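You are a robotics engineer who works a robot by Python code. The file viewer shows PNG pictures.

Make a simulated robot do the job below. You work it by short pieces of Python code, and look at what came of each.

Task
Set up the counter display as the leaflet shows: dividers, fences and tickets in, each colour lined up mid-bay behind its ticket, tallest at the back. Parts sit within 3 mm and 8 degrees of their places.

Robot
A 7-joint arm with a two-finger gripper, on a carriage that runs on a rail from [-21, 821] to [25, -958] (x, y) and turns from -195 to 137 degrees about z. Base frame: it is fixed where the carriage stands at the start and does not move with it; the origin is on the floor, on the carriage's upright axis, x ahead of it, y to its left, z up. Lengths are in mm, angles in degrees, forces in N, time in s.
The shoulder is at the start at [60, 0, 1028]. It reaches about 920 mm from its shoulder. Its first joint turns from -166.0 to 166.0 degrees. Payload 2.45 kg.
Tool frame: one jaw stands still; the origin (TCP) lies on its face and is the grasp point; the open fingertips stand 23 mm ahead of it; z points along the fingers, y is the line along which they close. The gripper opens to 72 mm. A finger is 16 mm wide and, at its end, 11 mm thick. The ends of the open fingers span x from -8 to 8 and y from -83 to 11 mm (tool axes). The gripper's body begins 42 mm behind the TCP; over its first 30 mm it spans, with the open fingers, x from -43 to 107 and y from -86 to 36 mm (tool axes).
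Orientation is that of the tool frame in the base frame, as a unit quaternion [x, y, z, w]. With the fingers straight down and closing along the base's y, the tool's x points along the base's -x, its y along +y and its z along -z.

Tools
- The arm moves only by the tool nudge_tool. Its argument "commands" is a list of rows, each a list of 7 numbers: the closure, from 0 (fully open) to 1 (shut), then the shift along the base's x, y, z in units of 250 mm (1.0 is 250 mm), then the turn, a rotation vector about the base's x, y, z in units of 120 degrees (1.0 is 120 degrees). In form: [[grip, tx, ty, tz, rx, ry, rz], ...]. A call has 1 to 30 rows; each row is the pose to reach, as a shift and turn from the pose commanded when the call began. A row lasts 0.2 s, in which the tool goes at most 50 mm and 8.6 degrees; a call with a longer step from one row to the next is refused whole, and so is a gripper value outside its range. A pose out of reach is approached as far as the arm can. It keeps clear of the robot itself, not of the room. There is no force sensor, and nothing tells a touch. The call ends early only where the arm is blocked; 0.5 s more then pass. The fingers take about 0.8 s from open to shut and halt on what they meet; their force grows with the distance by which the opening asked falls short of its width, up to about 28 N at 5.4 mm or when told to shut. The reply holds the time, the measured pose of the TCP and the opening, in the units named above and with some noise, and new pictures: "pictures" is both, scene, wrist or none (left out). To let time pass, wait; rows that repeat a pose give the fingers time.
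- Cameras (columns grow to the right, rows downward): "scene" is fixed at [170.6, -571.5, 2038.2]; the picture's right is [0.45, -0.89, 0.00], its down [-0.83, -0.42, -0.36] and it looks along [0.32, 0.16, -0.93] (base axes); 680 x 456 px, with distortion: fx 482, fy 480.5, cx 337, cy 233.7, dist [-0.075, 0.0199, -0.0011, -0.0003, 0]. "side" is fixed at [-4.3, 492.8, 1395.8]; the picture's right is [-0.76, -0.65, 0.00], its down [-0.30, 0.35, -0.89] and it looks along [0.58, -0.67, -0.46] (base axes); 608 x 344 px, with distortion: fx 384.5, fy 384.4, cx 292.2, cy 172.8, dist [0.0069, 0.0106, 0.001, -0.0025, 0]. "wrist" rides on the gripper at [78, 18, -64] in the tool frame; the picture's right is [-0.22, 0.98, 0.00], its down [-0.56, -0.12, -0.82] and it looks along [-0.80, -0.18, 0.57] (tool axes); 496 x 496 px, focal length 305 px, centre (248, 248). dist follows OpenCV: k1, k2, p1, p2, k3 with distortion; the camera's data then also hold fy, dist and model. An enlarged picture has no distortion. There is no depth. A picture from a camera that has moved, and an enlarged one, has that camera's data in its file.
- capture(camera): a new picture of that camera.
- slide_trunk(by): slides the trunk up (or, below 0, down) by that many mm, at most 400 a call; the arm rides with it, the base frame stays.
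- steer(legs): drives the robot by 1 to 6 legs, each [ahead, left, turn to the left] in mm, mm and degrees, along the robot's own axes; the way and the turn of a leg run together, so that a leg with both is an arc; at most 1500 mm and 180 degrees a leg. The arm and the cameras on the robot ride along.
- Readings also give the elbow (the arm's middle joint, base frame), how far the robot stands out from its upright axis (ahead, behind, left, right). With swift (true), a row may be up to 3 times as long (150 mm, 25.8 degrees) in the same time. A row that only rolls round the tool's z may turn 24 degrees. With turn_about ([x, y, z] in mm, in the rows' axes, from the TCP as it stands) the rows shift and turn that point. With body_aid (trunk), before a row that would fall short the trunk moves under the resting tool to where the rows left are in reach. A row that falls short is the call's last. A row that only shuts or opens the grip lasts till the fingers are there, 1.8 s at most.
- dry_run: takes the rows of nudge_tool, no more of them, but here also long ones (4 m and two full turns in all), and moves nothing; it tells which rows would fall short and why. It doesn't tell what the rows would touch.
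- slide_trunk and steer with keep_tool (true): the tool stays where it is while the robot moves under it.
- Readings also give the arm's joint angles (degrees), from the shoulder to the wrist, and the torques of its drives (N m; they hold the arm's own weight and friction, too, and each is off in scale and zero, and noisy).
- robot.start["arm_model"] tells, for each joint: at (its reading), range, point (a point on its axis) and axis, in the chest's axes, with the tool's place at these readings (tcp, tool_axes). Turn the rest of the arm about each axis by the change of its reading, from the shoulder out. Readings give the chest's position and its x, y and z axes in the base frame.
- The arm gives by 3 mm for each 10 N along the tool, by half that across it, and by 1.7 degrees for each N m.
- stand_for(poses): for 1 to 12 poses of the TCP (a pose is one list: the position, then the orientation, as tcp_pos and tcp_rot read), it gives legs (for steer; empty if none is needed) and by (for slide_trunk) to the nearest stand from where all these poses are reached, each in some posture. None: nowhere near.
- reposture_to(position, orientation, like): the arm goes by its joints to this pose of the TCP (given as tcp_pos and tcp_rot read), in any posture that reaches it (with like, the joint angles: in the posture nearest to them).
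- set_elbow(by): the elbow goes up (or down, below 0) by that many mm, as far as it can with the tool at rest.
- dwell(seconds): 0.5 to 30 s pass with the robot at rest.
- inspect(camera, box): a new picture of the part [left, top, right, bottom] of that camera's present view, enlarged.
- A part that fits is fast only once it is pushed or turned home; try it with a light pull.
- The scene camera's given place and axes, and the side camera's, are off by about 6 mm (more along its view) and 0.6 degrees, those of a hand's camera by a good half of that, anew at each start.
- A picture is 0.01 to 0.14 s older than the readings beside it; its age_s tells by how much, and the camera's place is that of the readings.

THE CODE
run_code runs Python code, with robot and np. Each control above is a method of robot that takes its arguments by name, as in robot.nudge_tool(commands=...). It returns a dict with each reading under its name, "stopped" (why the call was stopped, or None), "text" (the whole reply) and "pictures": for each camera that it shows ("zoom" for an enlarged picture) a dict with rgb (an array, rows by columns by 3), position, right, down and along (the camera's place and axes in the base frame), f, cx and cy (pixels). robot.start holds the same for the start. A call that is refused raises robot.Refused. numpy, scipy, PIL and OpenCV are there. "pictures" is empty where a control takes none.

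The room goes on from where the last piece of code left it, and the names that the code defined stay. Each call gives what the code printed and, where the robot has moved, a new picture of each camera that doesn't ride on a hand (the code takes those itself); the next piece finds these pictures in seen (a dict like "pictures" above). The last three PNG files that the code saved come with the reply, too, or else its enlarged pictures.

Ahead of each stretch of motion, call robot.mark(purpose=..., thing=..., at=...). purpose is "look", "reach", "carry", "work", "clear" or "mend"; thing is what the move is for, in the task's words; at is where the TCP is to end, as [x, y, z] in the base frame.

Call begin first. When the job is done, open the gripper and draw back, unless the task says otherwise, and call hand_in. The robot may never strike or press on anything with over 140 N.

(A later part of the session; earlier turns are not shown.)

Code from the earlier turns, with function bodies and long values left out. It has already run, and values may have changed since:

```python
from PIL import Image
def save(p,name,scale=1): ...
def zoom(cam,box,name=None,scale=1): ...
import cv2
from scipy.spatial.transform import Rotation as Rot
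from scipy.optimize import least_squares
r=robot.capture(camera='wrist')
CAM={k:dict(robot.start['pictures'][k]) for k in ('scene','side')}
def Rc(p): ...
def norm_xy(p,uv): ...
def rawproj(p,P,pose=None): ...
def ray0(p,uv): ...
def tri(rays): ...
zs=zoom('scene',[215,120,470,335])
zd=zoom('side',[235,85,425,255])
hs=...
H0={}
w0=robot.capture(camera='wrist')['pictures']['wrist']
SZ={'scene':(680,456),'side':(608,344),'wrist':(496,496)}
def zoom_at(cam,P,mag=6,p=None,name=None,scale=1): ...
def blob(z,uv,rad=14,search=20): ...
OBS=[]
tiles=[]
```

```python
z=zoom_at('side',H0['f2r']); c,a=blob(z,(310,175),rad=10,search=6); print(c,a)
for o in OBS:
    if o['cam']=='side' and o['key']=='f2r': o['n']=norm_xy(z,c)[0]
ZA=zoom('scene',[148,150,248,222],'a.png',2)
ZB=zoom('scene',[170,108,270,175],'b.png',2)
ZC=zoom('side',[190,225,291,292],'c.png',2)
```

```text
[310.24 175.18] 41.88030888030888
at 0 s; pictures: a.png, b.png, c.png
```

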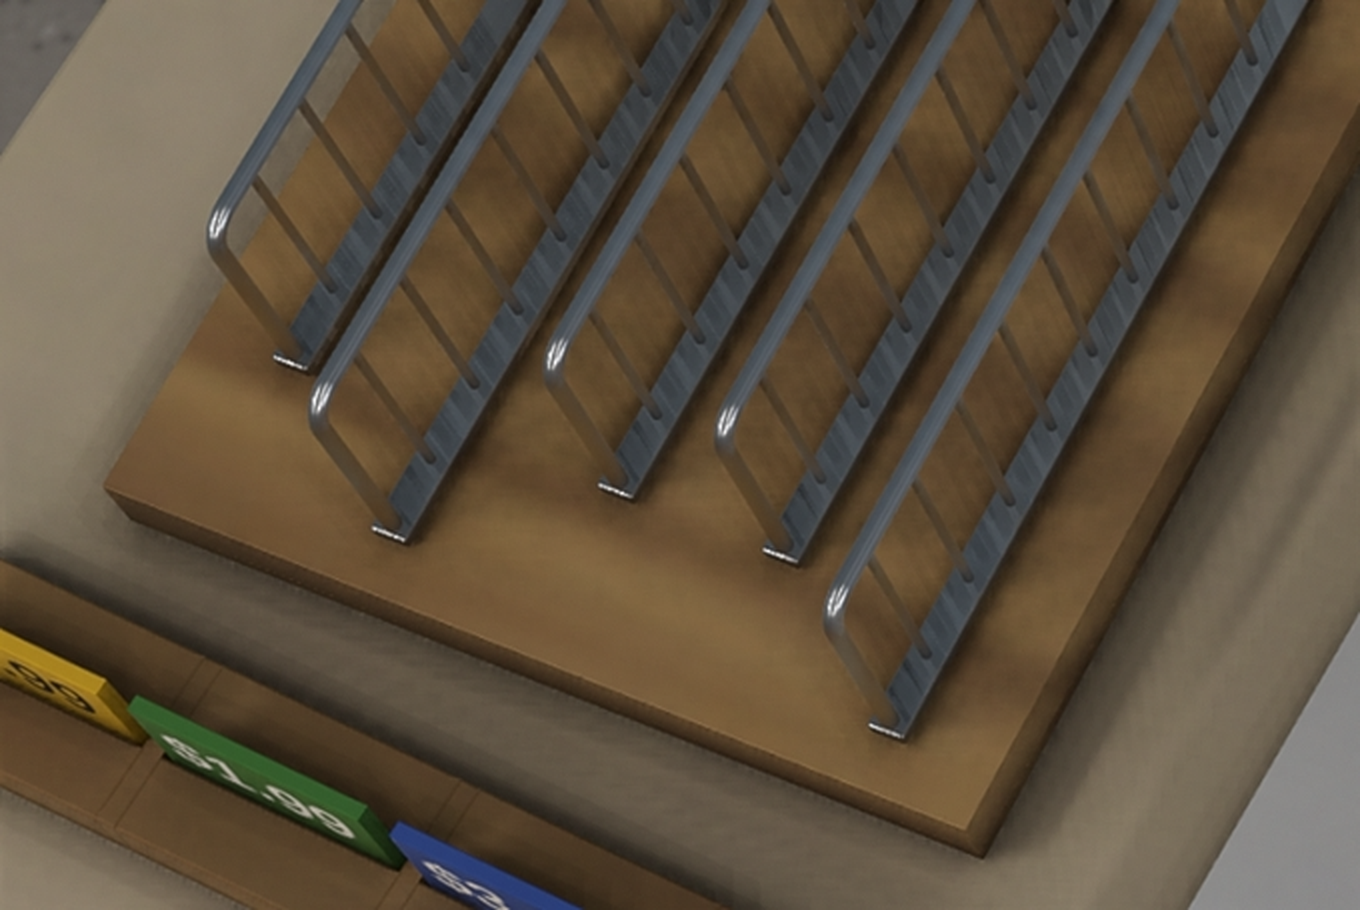

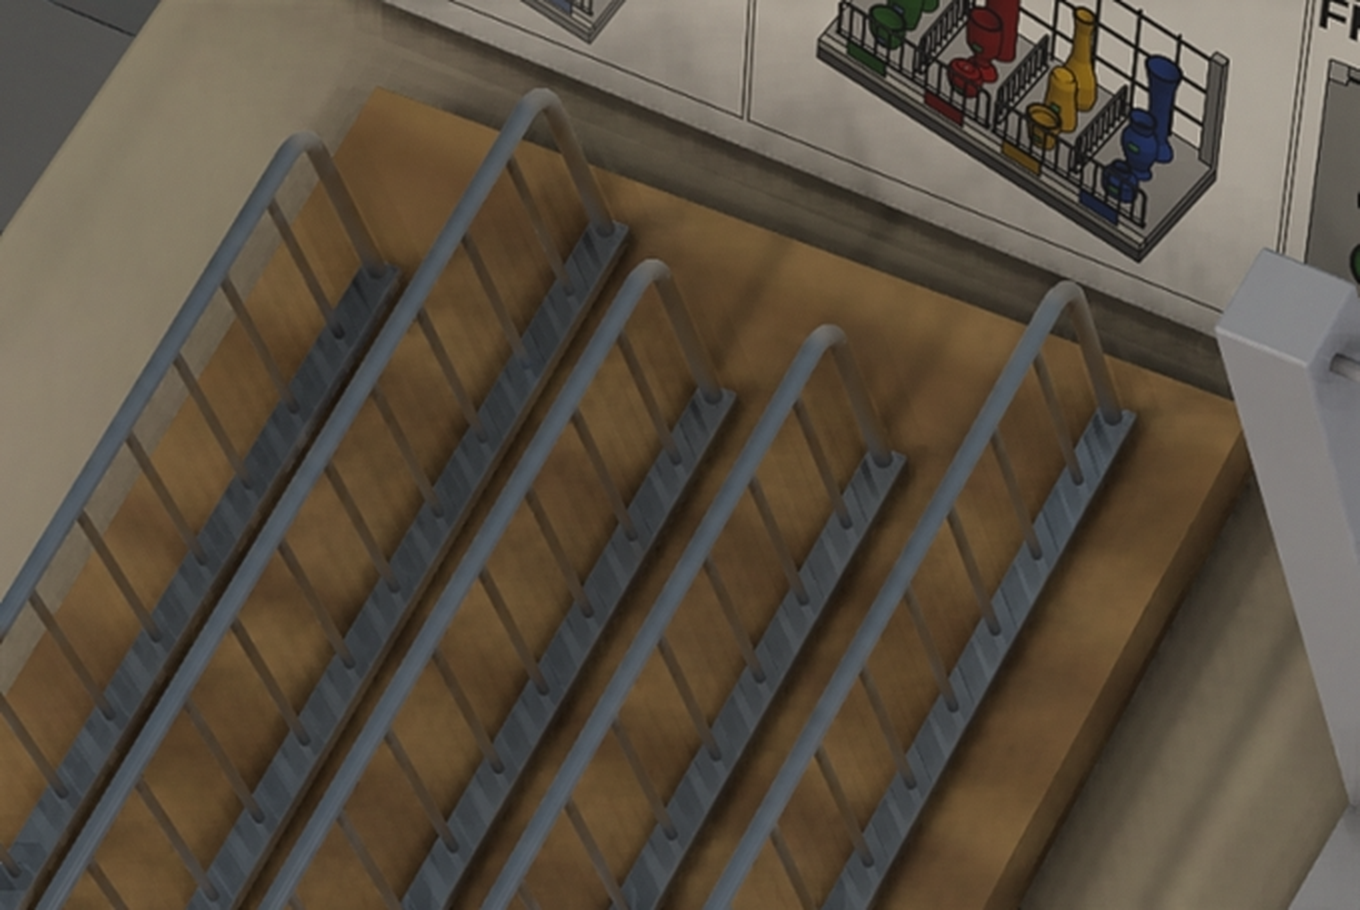

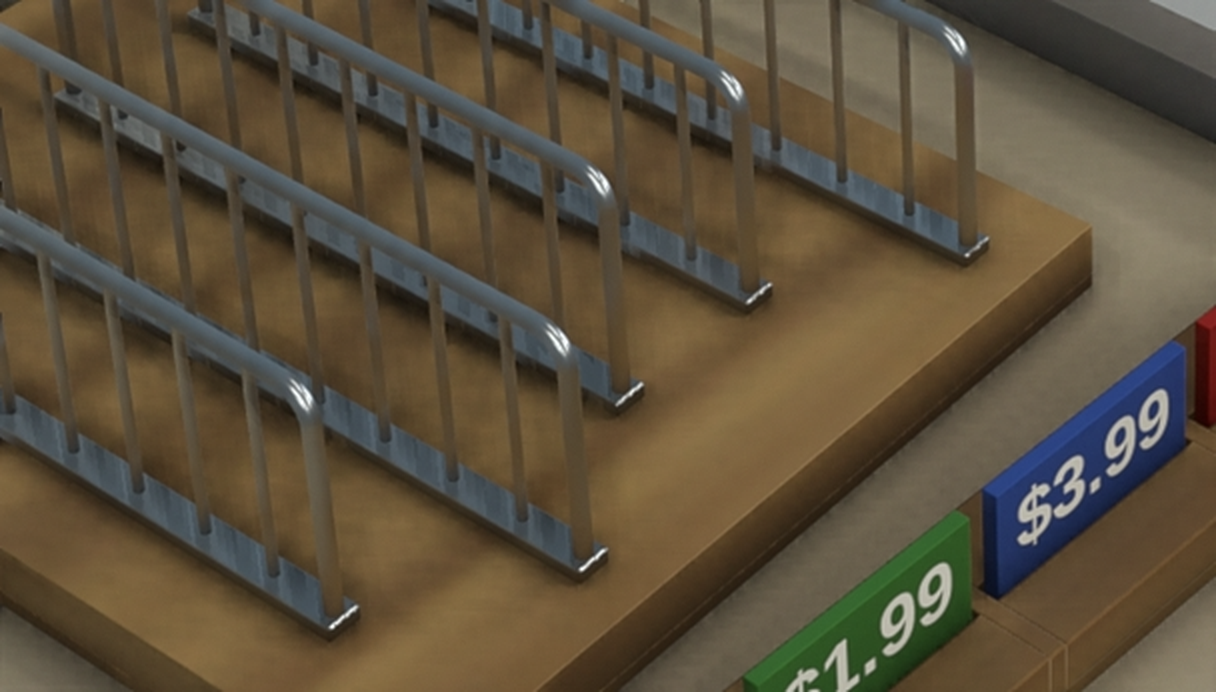

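```python
ZD=zoom('side',[132,198,240,266],'a.png',2)
ZE=zoom('side',[210,272,311,340],'b.png',2)
ZF=zoom('side',[250,228,351,290],'c.png',2)
```

```text
at 0 s; pictures: a.png, b.png, c.png
```

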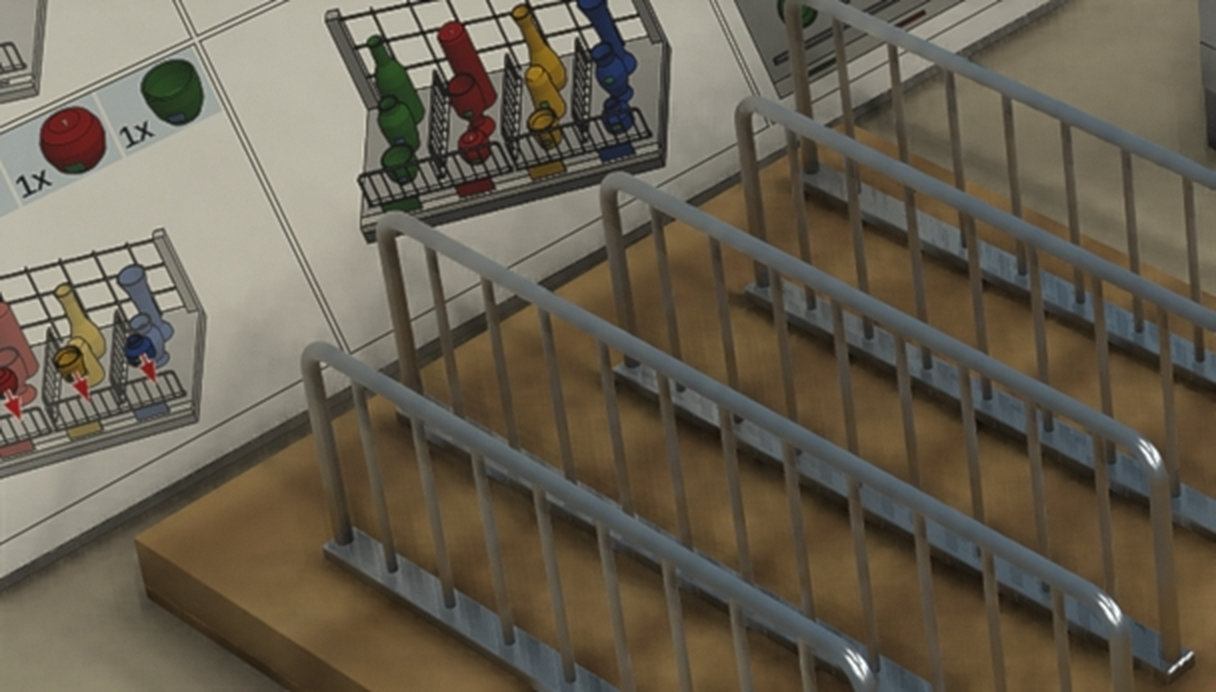

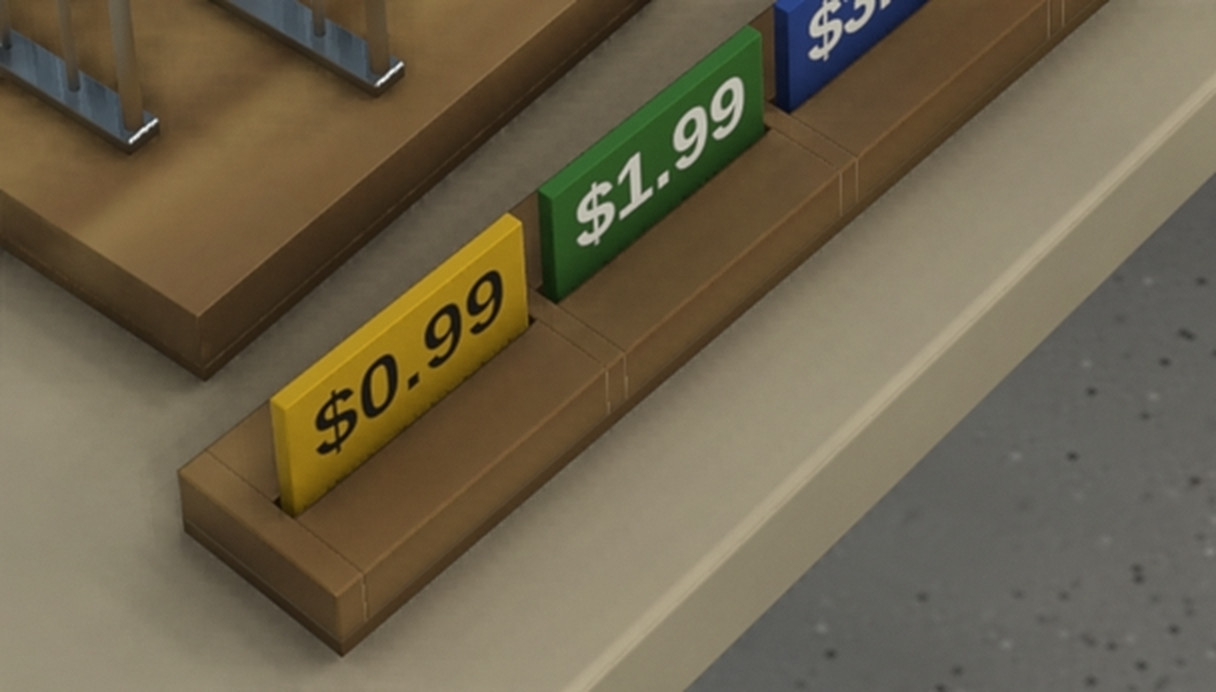

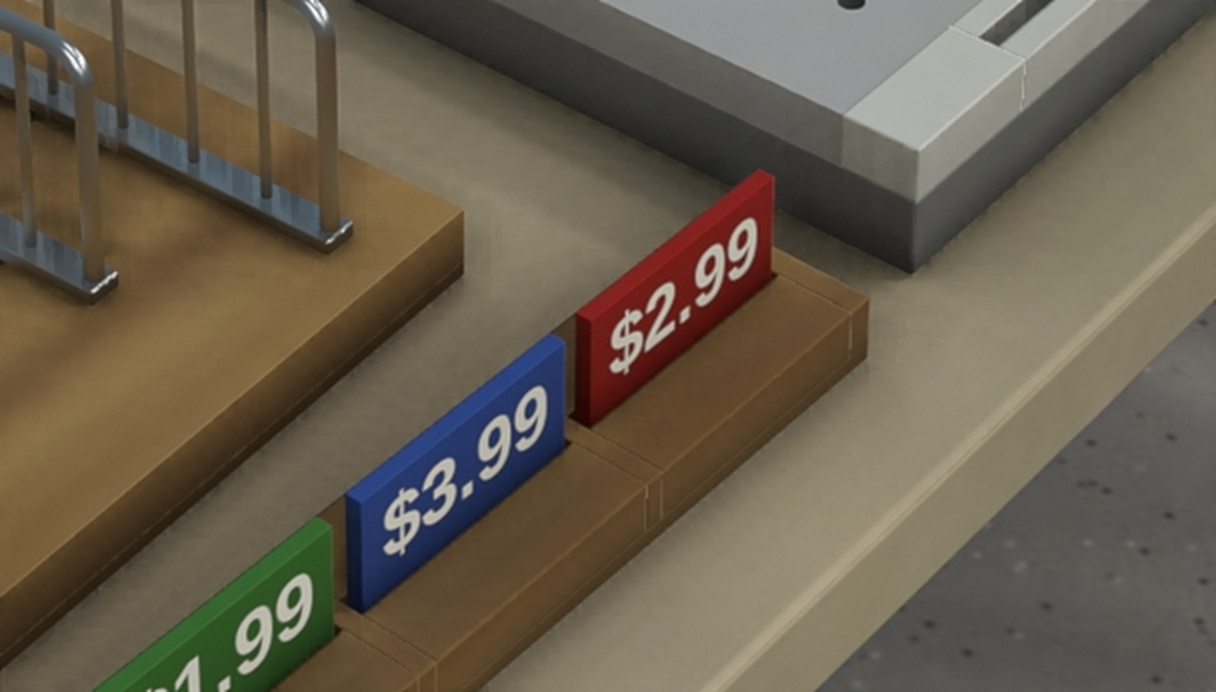

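```python
def crop(z,P,size=170,up=2,pose=None):
    uv=rawproj(z,P,pose)[0]; 
    u0=int(round(uv[0]))-size//2; v0=int(round(uv[1]))-size//2
    im=Image.fromarray(np.asarray(z['rgb']).astype('uint8')).crop((u0,v0,u0+size,v0+size)).resize((size*up,size*up),Image.LANCZOS)
    return np.array(im),(u0,v0,up)
TILE={}
def sheet(items,name,size=150,up=2,cols=4):
    # items: (cam,P,p)
    ims=[];meta=[]
    for cam,P,p in items:
        z=zoom_at(cam,P,p=p); im,m=crop(z,P,size,up); ims.append(im); meta.append((cam,z,m))
    while len(ims)%cols: ims.append(np.zeros_like(ims[0]))
    S=np.vstack([np.hstack(ims[i:i+cols]) for i in range(0,len(ims),cols)])
    Image.fromarray(S).save(name); return dict(meta=meta,cols=cols,w=size*up)
def sheet_px(sh,x,y):
    i=int(y//sh['w'])*sh['cols']+int(x//sh['w']); cam,z,(u0,v0,up)=sh['meta'][i]
    return cam,z,np.array([u0+(x%sh['w']+0.5)/up-0.5,v0+(y%sh['w']+0.5)/up-0.5])
pts=[(420,-122,834),(435,-620,834),(672,-122,975),(688,-604,975)]
SH=sheet([(c,P,CAM.get(c,w0)) for c in('scene','side','wrist') for P in pts],'a.png',size=170)
```

```text
at 0 s; pictures: a.png
```

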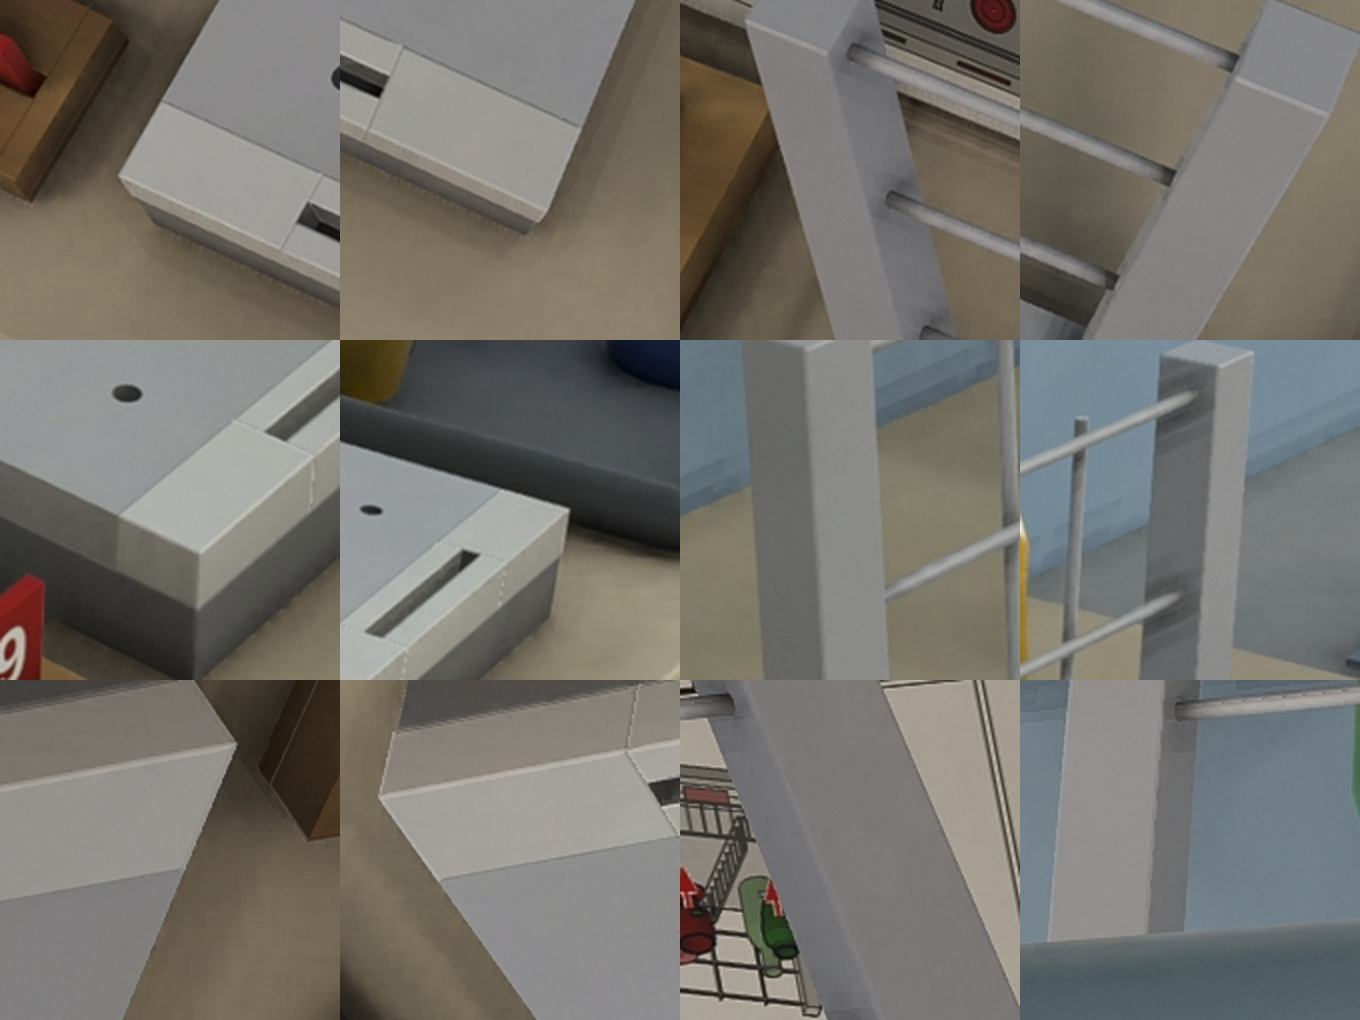

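```python
ps=[robot.capture(camera='wrist')['pictures']['wrist'] for i in range(12)]
print(np.array([p['position'] for p in ps]))
print(np.array([np.degrees(Rot.from_matrix(Rc(p)@Rc(ps[0]).T).as_rotvec()) for p in ps]))
def addobs(cam,z,uv,key,view=None,sig=1.0):
    OBS.append(dict(cam=cam,key=key,n=norm_xy(z,uv)[0],c=np.array(z['position']),R=Rc(z),view=view or cam+'0',sig=sig))
def addsheet(sh,d,view=None,sig=1.0):
    for key,l in d.items():
        for xy in l:
            cam,z,uv=sheet_px(sh,*xy); addobs(cam,z,uv,key,view if cam=='wrist' else None,sig)
addsheet(SH,{'cFL':[(119,178),(200,553),(236,744)],'cFR':[(545,210),(570,510),(381,797)],'pL':[(749,24),(808,347)],'pR':[(1233,77),(1218,366)],'pR2':[(1328,117),(1254,353)],
 'sL':[(163,102),(120,516),(182,869)],'sR':[(581,127),(502,489),(441,879)],'cFLb':[(156,225),(196,679)]})
def up(xy,s=2): return (np.array(xy,float)+0.5)/s-0.5
for k,l in {'rFL':[(ZA,(105,486)),(ZE,(201,317))],'rFR':[(ZA,(967,829)),(ZF,(463,210))],'rBL':[(ZB,(378,88)),(ZD,(135,541))],
 'rFLb':[(ZA,(131,520)),(ZE,(205,379))],'rFRb':[(ZA,(986,856)),(ZF,(463,272))],
 'Af':[(ZA,(290,361)),(ZC,(343,618))],'Bf':[(ZA,(389,534)),(ZC,(592,561))],'Cf':[(ZA,(616,491)),(ZC,(629,394))],'Df':[(ZA,(780,555)),(ZC,(758,295))],'Ef':[(ZA,(886,732)),(ZC,(976,248))]}.items():
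    addobs('scene',l[0][0],up(l[0][1]),k);addobs('side',l[1][0],up(l[1][1]),k)
zs2=zoom('scene',[415,220,575,390]); zd2=zoom('side',[345,85,465,175]); zs3=zoom('scene',[175,0,335,150]); zd3=zoom('side',[40,95,245,270])
pts=[tri([ray0(zs2,up((888,183),1.8)),ray0(zd2,up((419,103)))])[0],tri([ray0(zs2,up((517,160),1.8)),ray0(zd2,up((287,383)))])[0],
 tri([ray0(zs3,(133,12)),ray0(zd3,(112,96))])[0],tri([ray0(zs3,(552,166)),ray0(zd3,(413,10))])[0]]
print(pts)
SH2=sheet([(c,P,CAM.get(c,w0)) for c in('scene','side','wrist') for P in pts],'a.png',size=170)
```

```text
[[  52.5 -387.5 1219.4]
 [  52.5 -387.5 1219.4]
 [  52.5 -387.5 1219.4]
 [  52.5 -387.5 1219.4]
 [  52.5 -387.5 1219.4]
 [  52.5 -387.5 1219.4]
 [  52.5 -387.5 1219.4]
 [  52.5 -387.5 1219.4]
 [  52.5 -387.5 1219.4]
 [  52.5 -387.5 1219.4]
 [  52.5 -387.5 1219.4]
 [  52.5 -387.5 1219.4]]
[[0. 0. 0.]
 [0. 0. 0.]
 [0. 0. 0.]
 [0. 0. 0.]
 [0. 0. 0.]
 [0. 0. 0.]
 [0. 0. 0.]
 [0. 0. 0.]
 [0. 0. 0.]
 [0. 0. 0.]
 [0. 0. 0.]
 [0. 0. 0.]]
[array([ 716.3 , -879.62,  948.82]), array([ 688.08, -720.32,  847.06]), array([ 908.91,  259.15, 1066.93]), array([ 924.58, -158.75, 1066.14])]
at 0 s; pictures: a.png
```

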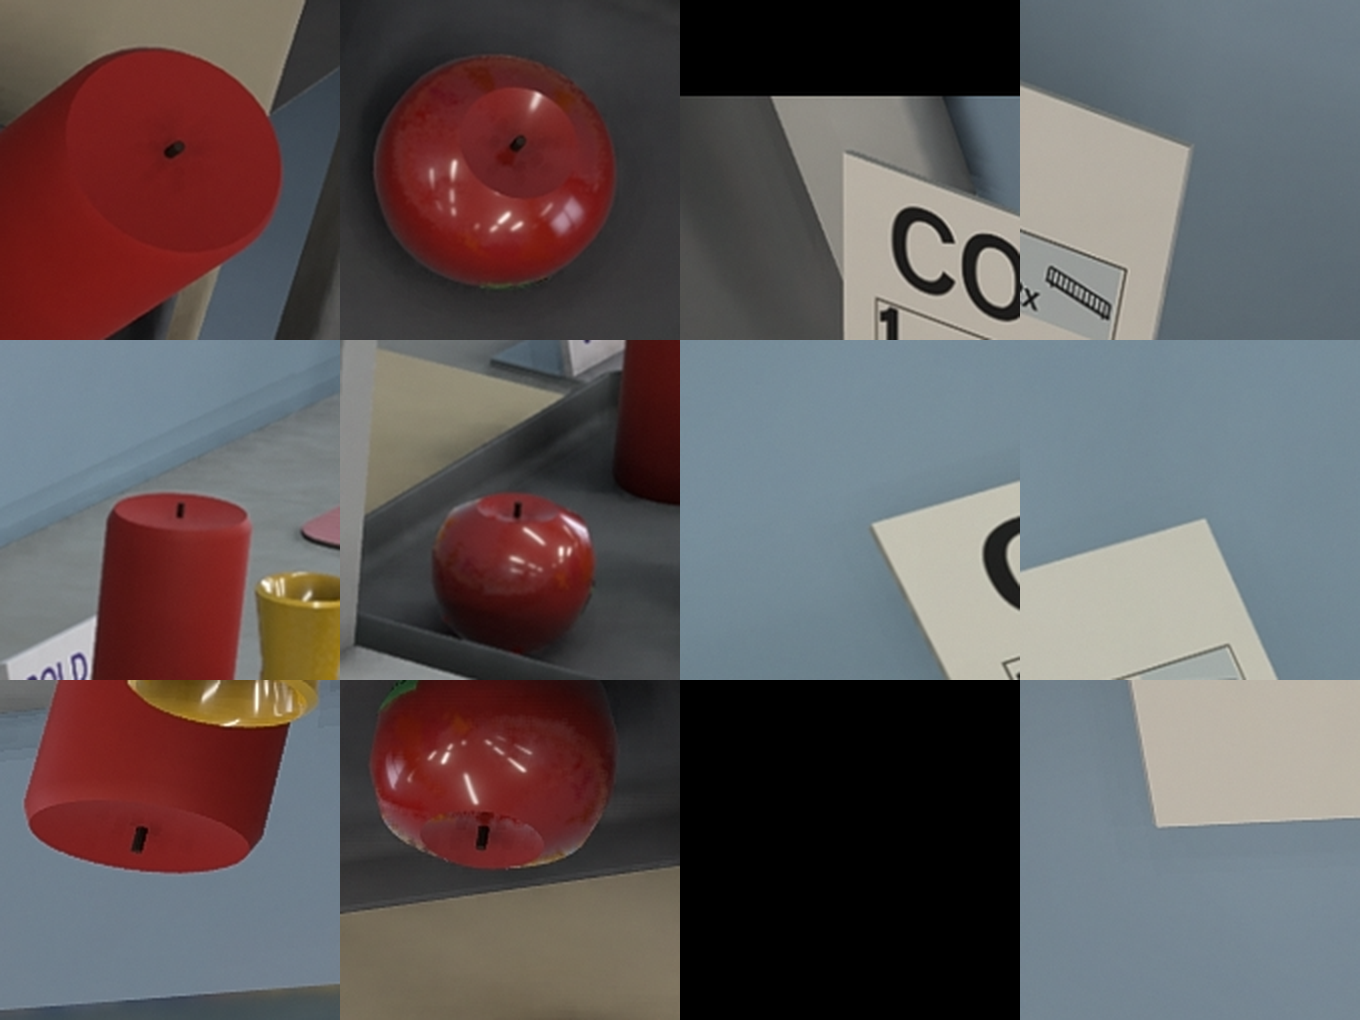

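```python
addsheet(SH2,{'wick1':[(174,149),(180,510),(139,839)],'wick2':[(518,143),(518,510),(483,838)],'lfL':[(845,153),(873,524)],'lfR':[(1189,148),(1206,519),(1157,827)]})
HL={'d1b':(180,125),'d2b':(180,0),'d3b':(180,-125),'d1f':(40,125),'d2f':(40,0),'d3f':(40,-125),'f1l':(0,225),'f1r':(0,25),'f2l':(0,-25),'f2r':(0,-225)}
def Rz(a): return Rot.from_euler('z',a,degrees=True).as_matrix()
CAL={}
VIEWTOOL={'wrist0':(np.array(robot.start['tcp_pos']),Rot.from_quat(robot.start['tcp_rot']).as_matrix())}
EXTRA=[]   # functions of (state)->residuals
def BA(verbose=True):
    keys=sorted({o['key'] for o in OBS if o['key'] not in HL and not o['key'].startswith('T_')})
    keys=[k for k in keys if len({o['view'] for o in OBS if o['key']==k})>1]
    obs=[o for o in OBS if o['key'] in HL or o['key'] in keys]
    views=sorted({o['view'] for o in obs if o['cam']=='wrist'})
    P0=[]
    for k in keys:
        rays=[]
        for o in obs:
            if o['key']==k:
                d=o['R']@np.r_[o['n'],1]; rays.append((o['c'],d/np.linalg.norm(d)))
        P0.append(tri(rays)[0])
    x0=np.r_[np.zeros(18),460,-371,834,1.8,0,np.zeros(6*len(views)),np.ravel(P0)]
    nv=len(views)
    def unpack(x):
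        S={'scene':x[0:6],'side':x[6:12],'wrist':x[12:18],'disp':x[18:23]}
        S['v']={v:x[23+6*i:29+6*i] for i,v in enumerate(views)}
        P={k:x[23+6*nv+3*i:26+6*nv+3*i] for i,k in enumerate(keys)}
        R=Rz(x[21])
        for k,(a,b) in HL.items(): P[k]=x[18:21]+R@np.array([a+(x[22] if a>0 else 0),b,0])
        S['P']=P; return S
    def res(x,detail=False):
        S=unpack(x); r=[]; cache={}
        for o in obs:
            if o['view'] not in cache: cache[o['view']]=corr(o['cam'],o['c'],o['R'],S,o['view'])
            c,R=cache[o['view']]
            q=(S['P'][o['key']]-c)@R
            f={'scene':2870,'side':2300,'wrist':1500}[o['cam']]
            r.append((q[:2]/q[2]-o['n'])*f/o.get('sig',0.5))
        if detail: return r
        r=list(np.ravel(r))
        for k in('scene','side'): r+=list(S[k]/[4,4,7,.4,.4,.4])
        r+=list(S['wrist']/[2.5,2.5,3.5,.3,.3,.3])
        for v in views: r+=list(S['v'][v]/[.5,.5,.5,.1,.1,.1])
        for f in EXTRA: r+=list(f(S))
        return np.array(r)
    s=least_squares(res,x0,loss='soft_l1',f_scale=2.0,x_scale='jac')
    S=unpack(s.x); CAL.update(S)
    cov=np.linalg.inv(s.jac.T@s.jac); sd=np.sqrt(np.diag(cov))
    if verbose:
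        for i,k in enumerate(('scene','side','wrist')): print(k,S[k],'sd',sd[6*i:6*i+6])
        print('disp',S['disp'],'sd',sd[18:23]); 
        for v in views: print(v,S['v'][v])
        rr=res(s.x,True); print('rms',np.sqrt(np.mean(np.square(rr))))
        for o,r in zip(obs,rr):
            if np.abs(r).max()>2.2: print('  ',o['view'],o['key'],r)
    return S
def corr(cam,c,R,S=None,view=None):
    S=S or CAL; d=S[cam]
    c=np.array(c,float)
    if cam=='wrist' and view in S['v']:
        e=S['v'][view]; c=c+e[:3]; R=Rot.from_rotvec(np.radians(e[3:])).as_matrix()@R
    return c+R@d[:3], R@Rot.from_rotvec(np.radians(d[3:])).as_matrix()
S=BA()
for k,v in S['P'].items(): print(k,v)
```

```text
scene [ 4.25 -2.15 -2.28 -0.55 -0.1   0.21] sd [2.88 2.65 2.6  0.09 0.12 0.17]
side [ 1.13  2.09 -1.21  0.05  0.07  0.03] sd [2.74 2.31 3.   0.05 0.16 0.09]
wrist [ 0.78 -0.38 -1.35 -0.04 -0.06 -0.  ] sd [2.07 2.04 2.8  0.11 0.17 0.13]
disp [ 456.06 -375.47  831.26    1.69    4.02] sd [2.54 2.55 2.39 0.18 0.12]
wrist0 [-0.02  0.04  0.   -0.   -0.   -0.  ]
rms 0.29778910067833503
Af [509.17 141.58 818.25]
Bf [483.11  97.62 818.15]
Cf [515.09  57.69 818.29]
Df [517.97  16.02 818.18]
Ef [491.91 -28.06 818.25]
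cFL [ 406.25 -117.18  831.21]
cFLb [ 406.6  -118.69  798.74]
cFR [ 421.72 -636.13  831.26]
lfL [ 907.55  255.55 1062.29]
lfR [ 922.46 -163.74 1062.58]
pL [ 666.36 -110.58 1017.01]
pR [ 681.29 -608.79 1017.06]
pR2 [ 681.95 -628.52 1016.43]
rBL [733.96 183.42 813.67]
rFL [464.89 163.7  814.16]
rFLb [465.05 164.02 797.41]
rFR [480.77 -54.85 814.32]
rFRb [481.16 -54.98 797.32]
sL [ 425.94 -116.75  831.04]
sR [ 441.4  -635.65  831.21]
wick1 [ 711.4  -884.93  948.48]
wick2 [ 684.99 -726.1   845.43]
d1b [ 636.32 -245.1   831.26]
d2b [ 640.01 -370.05  831.26]
d3b [ 643.69 -494.99  831.26]
d1f [ 496.38 -249.23  831.26]
d2f [ 500.07 -374.17  831.26]
d3f [ 503.75 -499.12  831.26]
f1l [ 449.43 -150.57  831.26]
f1r [ 455.33 -350.48  831.26]
f2l [ 456.8  -400.46  831.26]
f2r [ 462.7  -600.37  831.26]
at 0 s; pictures: none, as the robot has not moved
```

```python
def pose_of(z,cam,view=None): return corr(cam,z['position'],Rc(z),CAL,view)
def draw(z,cam,segs,name=None,scale=2,view=None,pts=(),col=(255,255,0)):
    im=cv2.resize(np.asarray(z['rgb']).astype('uint8'),None,fx=scale,fy=scale,interpolation=cv2.INTER_CUBIC)
    ps=pose_of(z,cam,view)
    f=lambda P:np.round(((rawproj(z,P,ps)+0.5)*scale-0.5)*16).astype(int)
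    for s in segs:
        s=np.asarray(s,float)
        if (((s-ps[0])@ps[1])[:,2]<5).any(): continue
        cv2.polylines(im,[f(s).reshape(-1,1,2)],False,col,1,cv2.LINE_AA,4)
    for P in pts:
        u=f(P)[0]; cv2.circle(im,tuple(map(int,u)),40,(255,0,255),1,cv2.LINE_AA,4)
    if name: Image.fromarray(im).save(name)
    return im
def boxsegs(lo,hi,T=None):
    (a,b,c),(d,e,f)=lo,hi
    s=[[(a,b,c),(d,b,c),(d,e,c),(a,e,c),(a,b,c)],[(a,b,f),(d,b,f),(d,e,f),(a,e,f),(a,b,f)]]+[[(x,y,c),(x,y,f)] for x in(a,d) for y in(b,e)]
    s=[np.array(k,float) for k in s]
    if T is not None: s=[k@T[1].T+T[0] for k in s]
    return s
T0=VIEWTOOL['wrist0']
print('cam in tool',T0[1].T@(w0['position']-T0[0]), T0[1].T@Rc(w0))
z=zoom('wrist',[190,160,360,340]); draw(z,'wrist',boxsegs((-8,0,-20),(8,11,23),T0),'a.png',2)
z=zoom('wrist',[0,195,160,355]); draw(z,'wrist',boxsegs((-8,-83,-20),(8,-72,23),T0),'b.png',2)
```

```text
cam in tool [ 78.17  17.6  -62.66] [[-0.22 -0.56 -0.8 ]
 [ 0.98 -0.13 -0.18]
 [ 0.   -0.82  0.58]]
at 0 s; pictures: a.png, b.png
```

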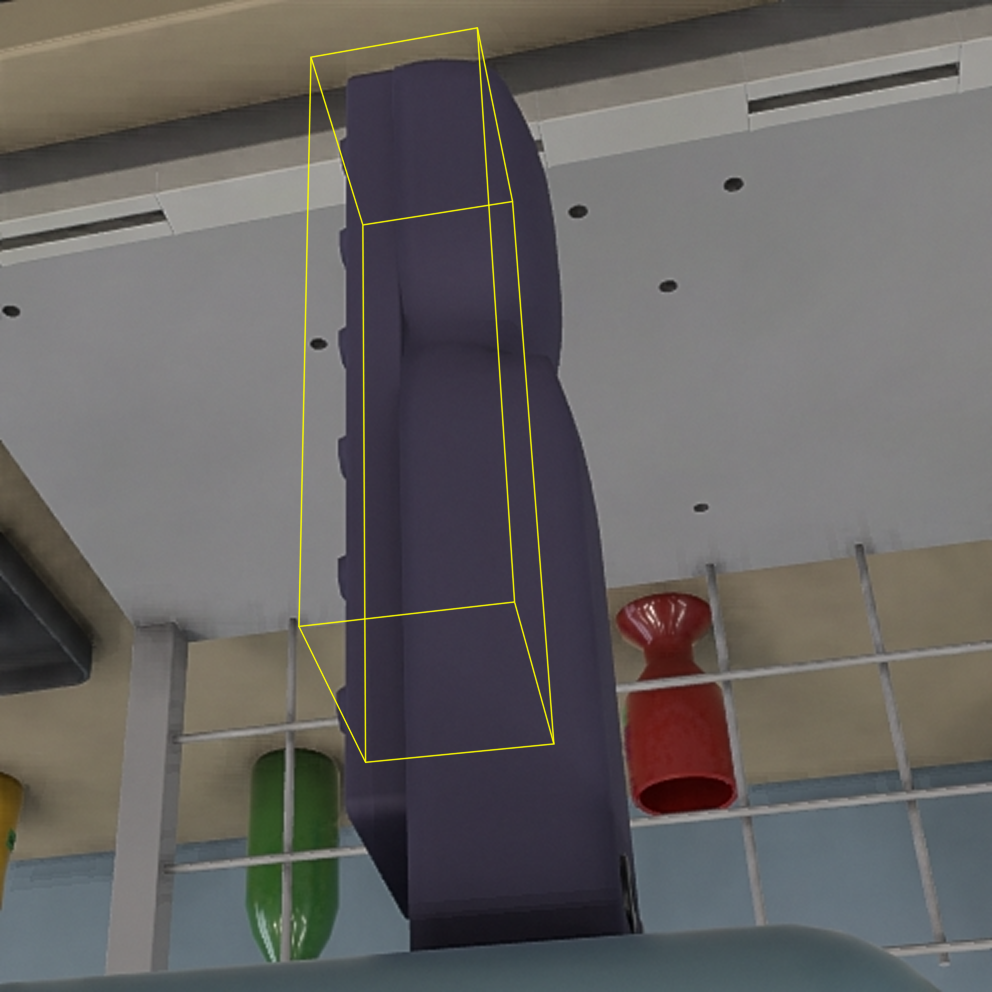

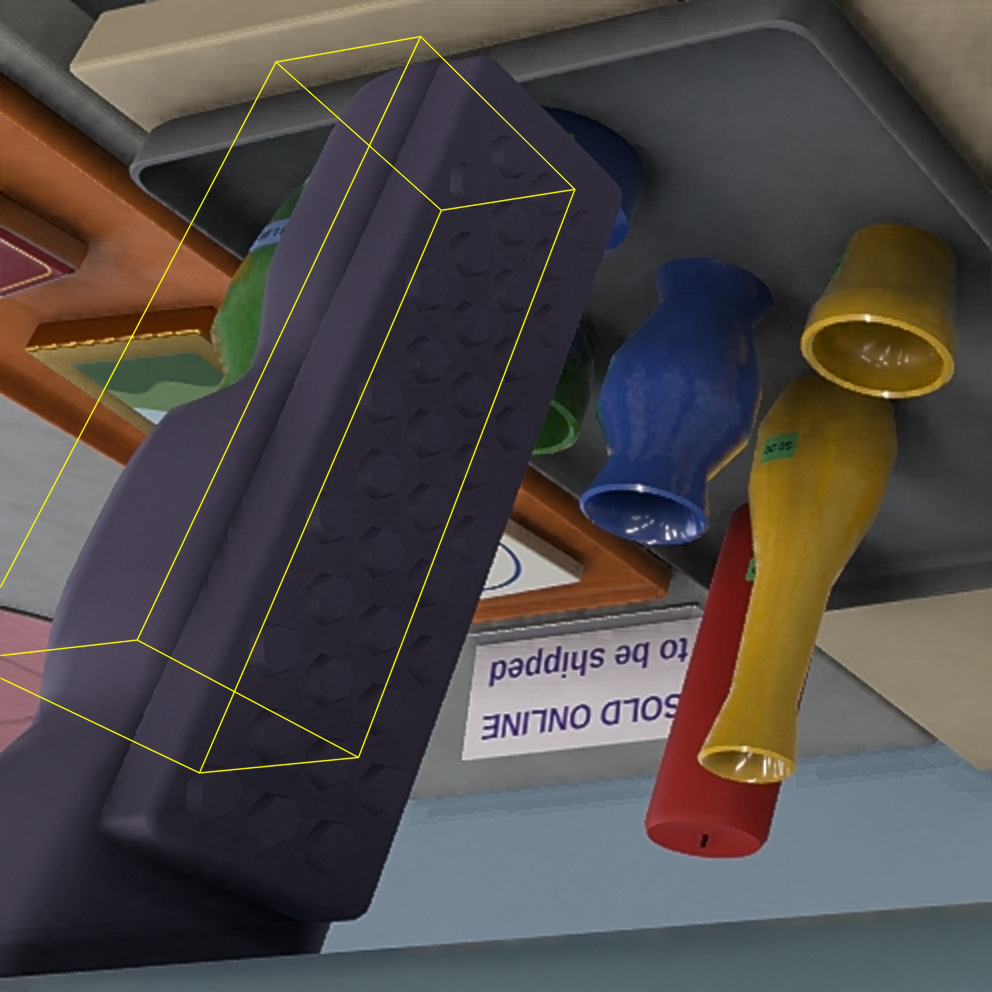

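```python
def ray(z,cam,uv,view=None):
    c,R=pose_of(z,cam,view); n=norm_xy(z,uv)[0]; d=R@np.r_[n,1]; return c,d/np.linalg.norm(d)
def onz(z,cam,uv,h,view=None):
    c,d=ray(z,cam,uv,view); return c+d*(h-c[2])/d[2]
# rear corners of the strips (right side), front corners
for k,b,f1,f2 in [('A',(400,270),(274,357),(307,368)),('B',(629,226),(372,529),(406,541)),('C',(736,394),(599,487),(633,498)),('D',(906,456),(764,550),(797,561)),('E',(1135,412),(869,726),(903,738))]:
    print(k,onz(ZB,'scene',up(b),818.2),onz(ZA,'scene',up(f1),818.2),onz(ZA,'scene',up(f2),818.2))
# highlight of the top bend
for k,a,b in [('A',(218,222),(300,396)),('B',(320,398),(557,338)),('C',(556,354),(598,180)),('D',(727,420),(731,87)),('E',(836,601),(955,42))]:
    print(k,tri([ray(ZA,'scene',up(a)),ray(ZC,'side',up(b))]))
# bar feet of A in side view
for b in [(335,615),(273,574),(205,532),(138,490),(73,451),(9,411)]: print(onz(ZC,'side',up(b),818.2))
for b in [(343,540),(391,570),(449,605),(509,642)]: print(onz(ZD,'side',up(b),818.2))
```

```text
A [693.84 150.64 818.2 ] [508.65 145.61 818.2 ] [509.68 137.33 818.2 ]
B [726.4  111.04 818.2 ] [482.4  101.69 818.2 ] [483.33  93.2  818.2 ]
C [700.05  67.08 818.2 ] [514.13  61.65 818.2 ] [515.25  53.29 818.2 ]
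D [703.32  25.41 818.2 ] [517.51  19.96 818.2 ] [518.52  11.87 818.2 ]
E [735.52 -14.06 818.2 ] [491.36 -23.95 818.2 ] [492.27 -32.24 818.2 ]
A (array([514.88, 141.98, 873.34]), [0.8672169209684892, 0.8672169209684031])
B (array([488.9 ,  97.83, 873.96]), [0.7082887051842968, 0.7082887051843066])
C (array([520.74,  57.89, 873.85]), [0.7805261111681718, 0.7805261111680966])
D (array([523.82,  16.24, 873.37]), [0.9841758373335063, 0.9841758373335906])
E (array([497.75, -27.72, 873.61]), [0.9205201508904707, 0.9205201508903686])
[510.93 142.05 818.2 ]
[529.76 142.86 818.2 ]
[550.28 144.32 818.2 ]
[571.19 145.68 818.2 ]
[591.58 147.37 818.2 ]
[612.6  148.77 818.2 ]
[692.16 154.42 818.2 ]
[674.49 153.24 818.2 ]
[653.99 151.6  818.2 ]
[633.08 150.1  818.2 ]
at 0 s; pictures: none, as the robot has not moved
```

```python
def partsegs(L,T,h=60.5,w=9,pins=None,pl=12):
    s=boxsegs((-L/2,-w/2,0),(L/2,w/2,4))
    e=L/2-2.5
    s.append(np.array([(-e,0,4),(-e,0,h-8),(-e+2.3,0,h-2.3),(-e+8,0,h),(e-8,0,h),(e-2.3,0,h-2.3),(e,0,h-8),(e,0,4)]))
    if pins: s+=[np.array([(x,0,0),(x,0,-pl)]) for x in(-pins,pins)]
    return [k@T[1].T+T[0] for k in s]
PART={}
for k,L in zip('ABCDE',(186,244.5,186,186,244.5)):
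    f=CAL['P'][k+'f']; yaw=4.2
    PART[k]=(np.r_[f[:2],814.2]+Rz(yaw)@[L/2-0.3,0,0],Rz(yaw),L); print(k,PART[k][0])
segs=sum([partsegs(p[2],p) for p in PART.values()],[])
draw(ZA,'scene',segs,'a.png');draw(ZB,'scene',segs,'b.png');draw(ZD,'side',segs,'c.png');
```

```text
A [601.62 148.37 814.2 ]
B [604.73 106.55 814.2 ]
C [607.54  64.48 814.2 ]
D [610.42  22.81 814.2 ]
E [613.54 -19.12 814.2 ]
at 0 s; pictures: a.png, b.png, c.png
```

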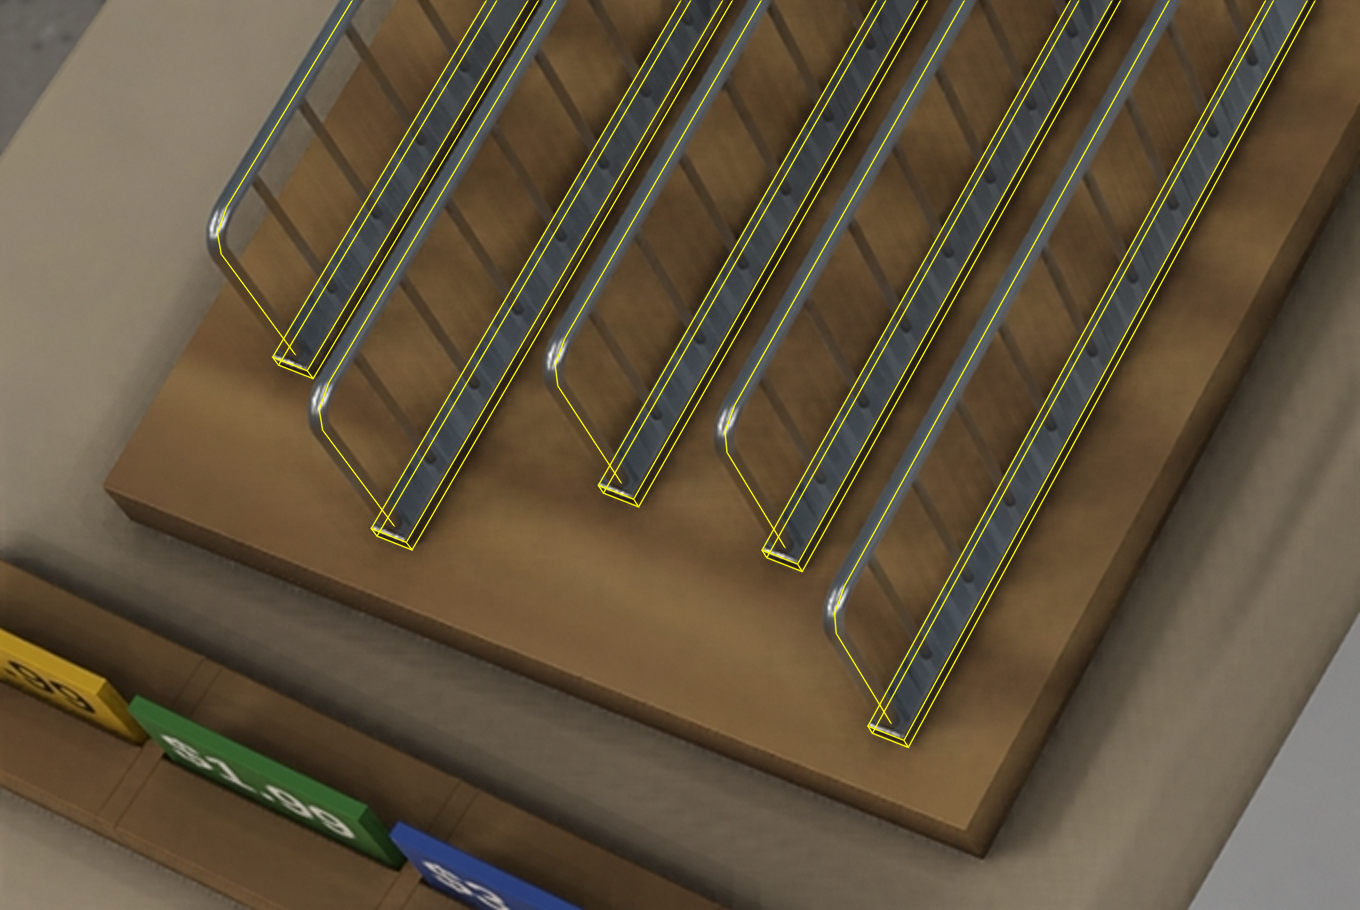

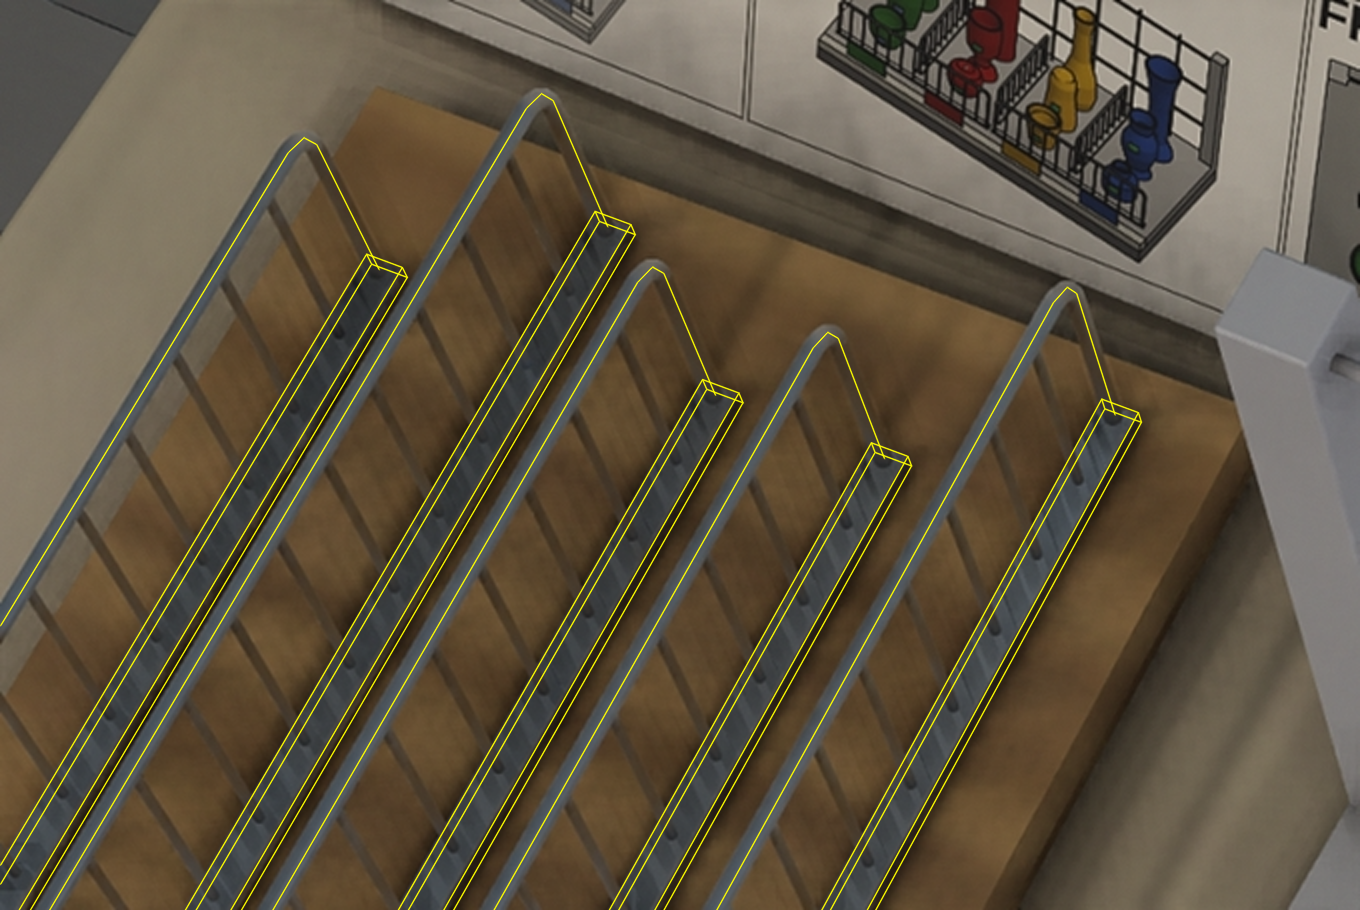

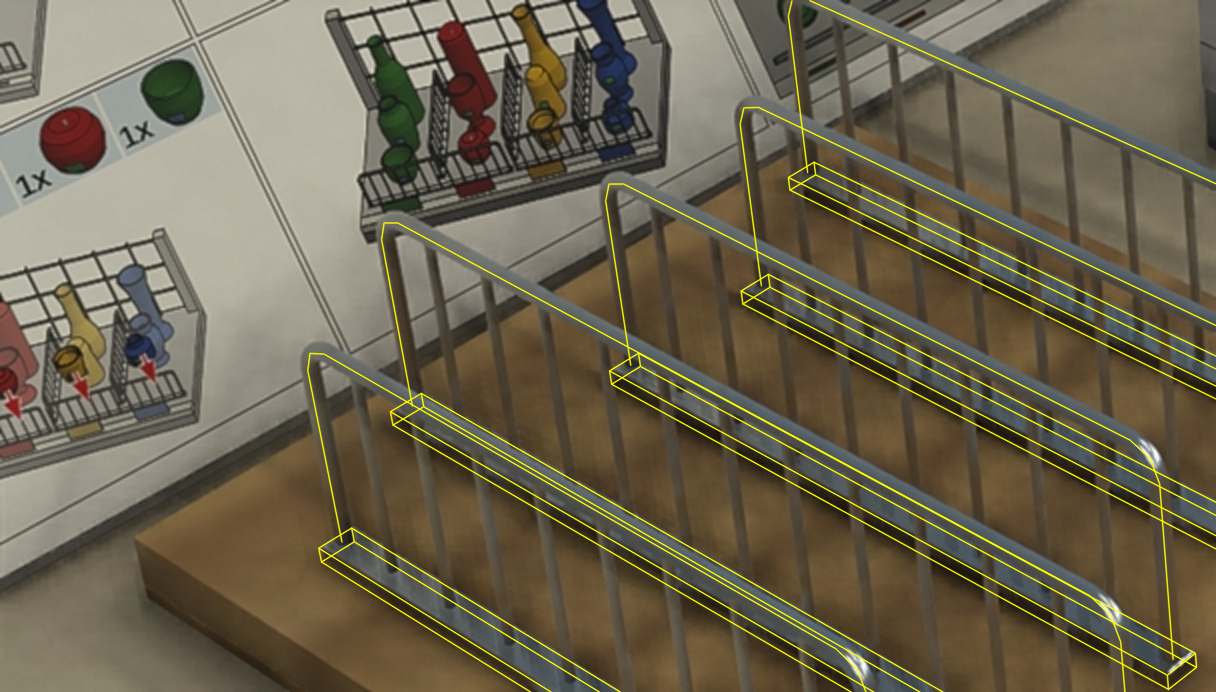

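```python
zs4=zoom('scene',[355,125,555,230]); zd4=zoom('side',[235,85,425,255])
tops={'redT':(zs2,(888,183),zd2,(419,103)),'yelT':(zs2,(694,261),zd2,(503,152)),'bluM':(zs2,(610,435),zd2,(647,301)),'grnM':(zs2,(716,651),zd2,(871,297)),
'yelS':(zs2,(435,396),zd2,(565,449)),'bluS':(zs2,(532,598),zd2,(795,440)),'grnS':(zs2,(724,516),zd2,(695,357)),'redS':(zs2,(517,160),zd2,(287,383)),
'redM':(zs4,(147,323),zd4,(425,232)),'bluT':(zs4,(431,221),zd4,(438,121)),'grnT':(zs4,(744,227),zd4,(483,68)),'yelM':(zs4,(1085,510),zd4,(609,96))}
G={}
for k,(a,ua,b,ub) in tops.items():
    P,e=tri([ray(a,'scene',up(ua,1.8)),ray(b,'side',up(ub))]); G[k]=P; print(k,P,np.round(e,1))
GZ={}
for k,P in G.items():
    m=np.r_[P[:2],(P[2]+798)/2]
    GZ[k]={'scene':zoom_at('scene',m),'side':zoom_at('side',m),'wrist':zoom_at('wrist',m,mag=5,p=w0)}
def gsheet(keys,name,prof=None):
    rows=[]
    for cam in('scene','side','wrist'):
        row=[]
        for k in keys:
            z=GZ[k][cam]; m=np.r_[G[k][:2],(G[k][2]+798)/2]; ps=pose_of(z,cam,'wrist0')
            im,_=crop(z,m,330,1,ps); row.append(im)
        rows.append(np.hstack(row))
    Image.fromarray(np.vstack(rows)).save(name)
gsheet(['grnT','redT','yelT','bluT'],'a.png');gsheet(['grnM','redM','yelM','bluM'],'b.png');gsheet(['grnS','redS','yelS','bluS'],'c.png')
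```

```text
redT [ 711.52 -885.5   946.37] [0.4 0.4]
yelT [ 624.35 -809.46  955.89] [0. 0.]
bluM [ 542.6  -814.6   897.04] [0. 0.]
grnM [ 465.57 -898.99  894.11] [0.1 0.1]
yelS [ 537.39 -734.23  846.58] [0.6 0.6]
bluS [ 461.   -818.61  845.41] [0.2 0.2]
grnS [ 546.21 -894.1   843.71] [0. 0.]
redS [ 683.23 -726.    844.02] [1.3 1.3]
redM [ 786.61 -390.72  893.4 ] [0.3 0.3]
bluT [ 857.72 -488.28  947.72] [0.3 0.3]
grnT [ 908.57 -610.17  957.31] [0.1 0.1]
yelM [ 891.22 -796.47  887.14] [1.3 1.3]
at 0 s; pictures: a.png, b.png, c.png
```

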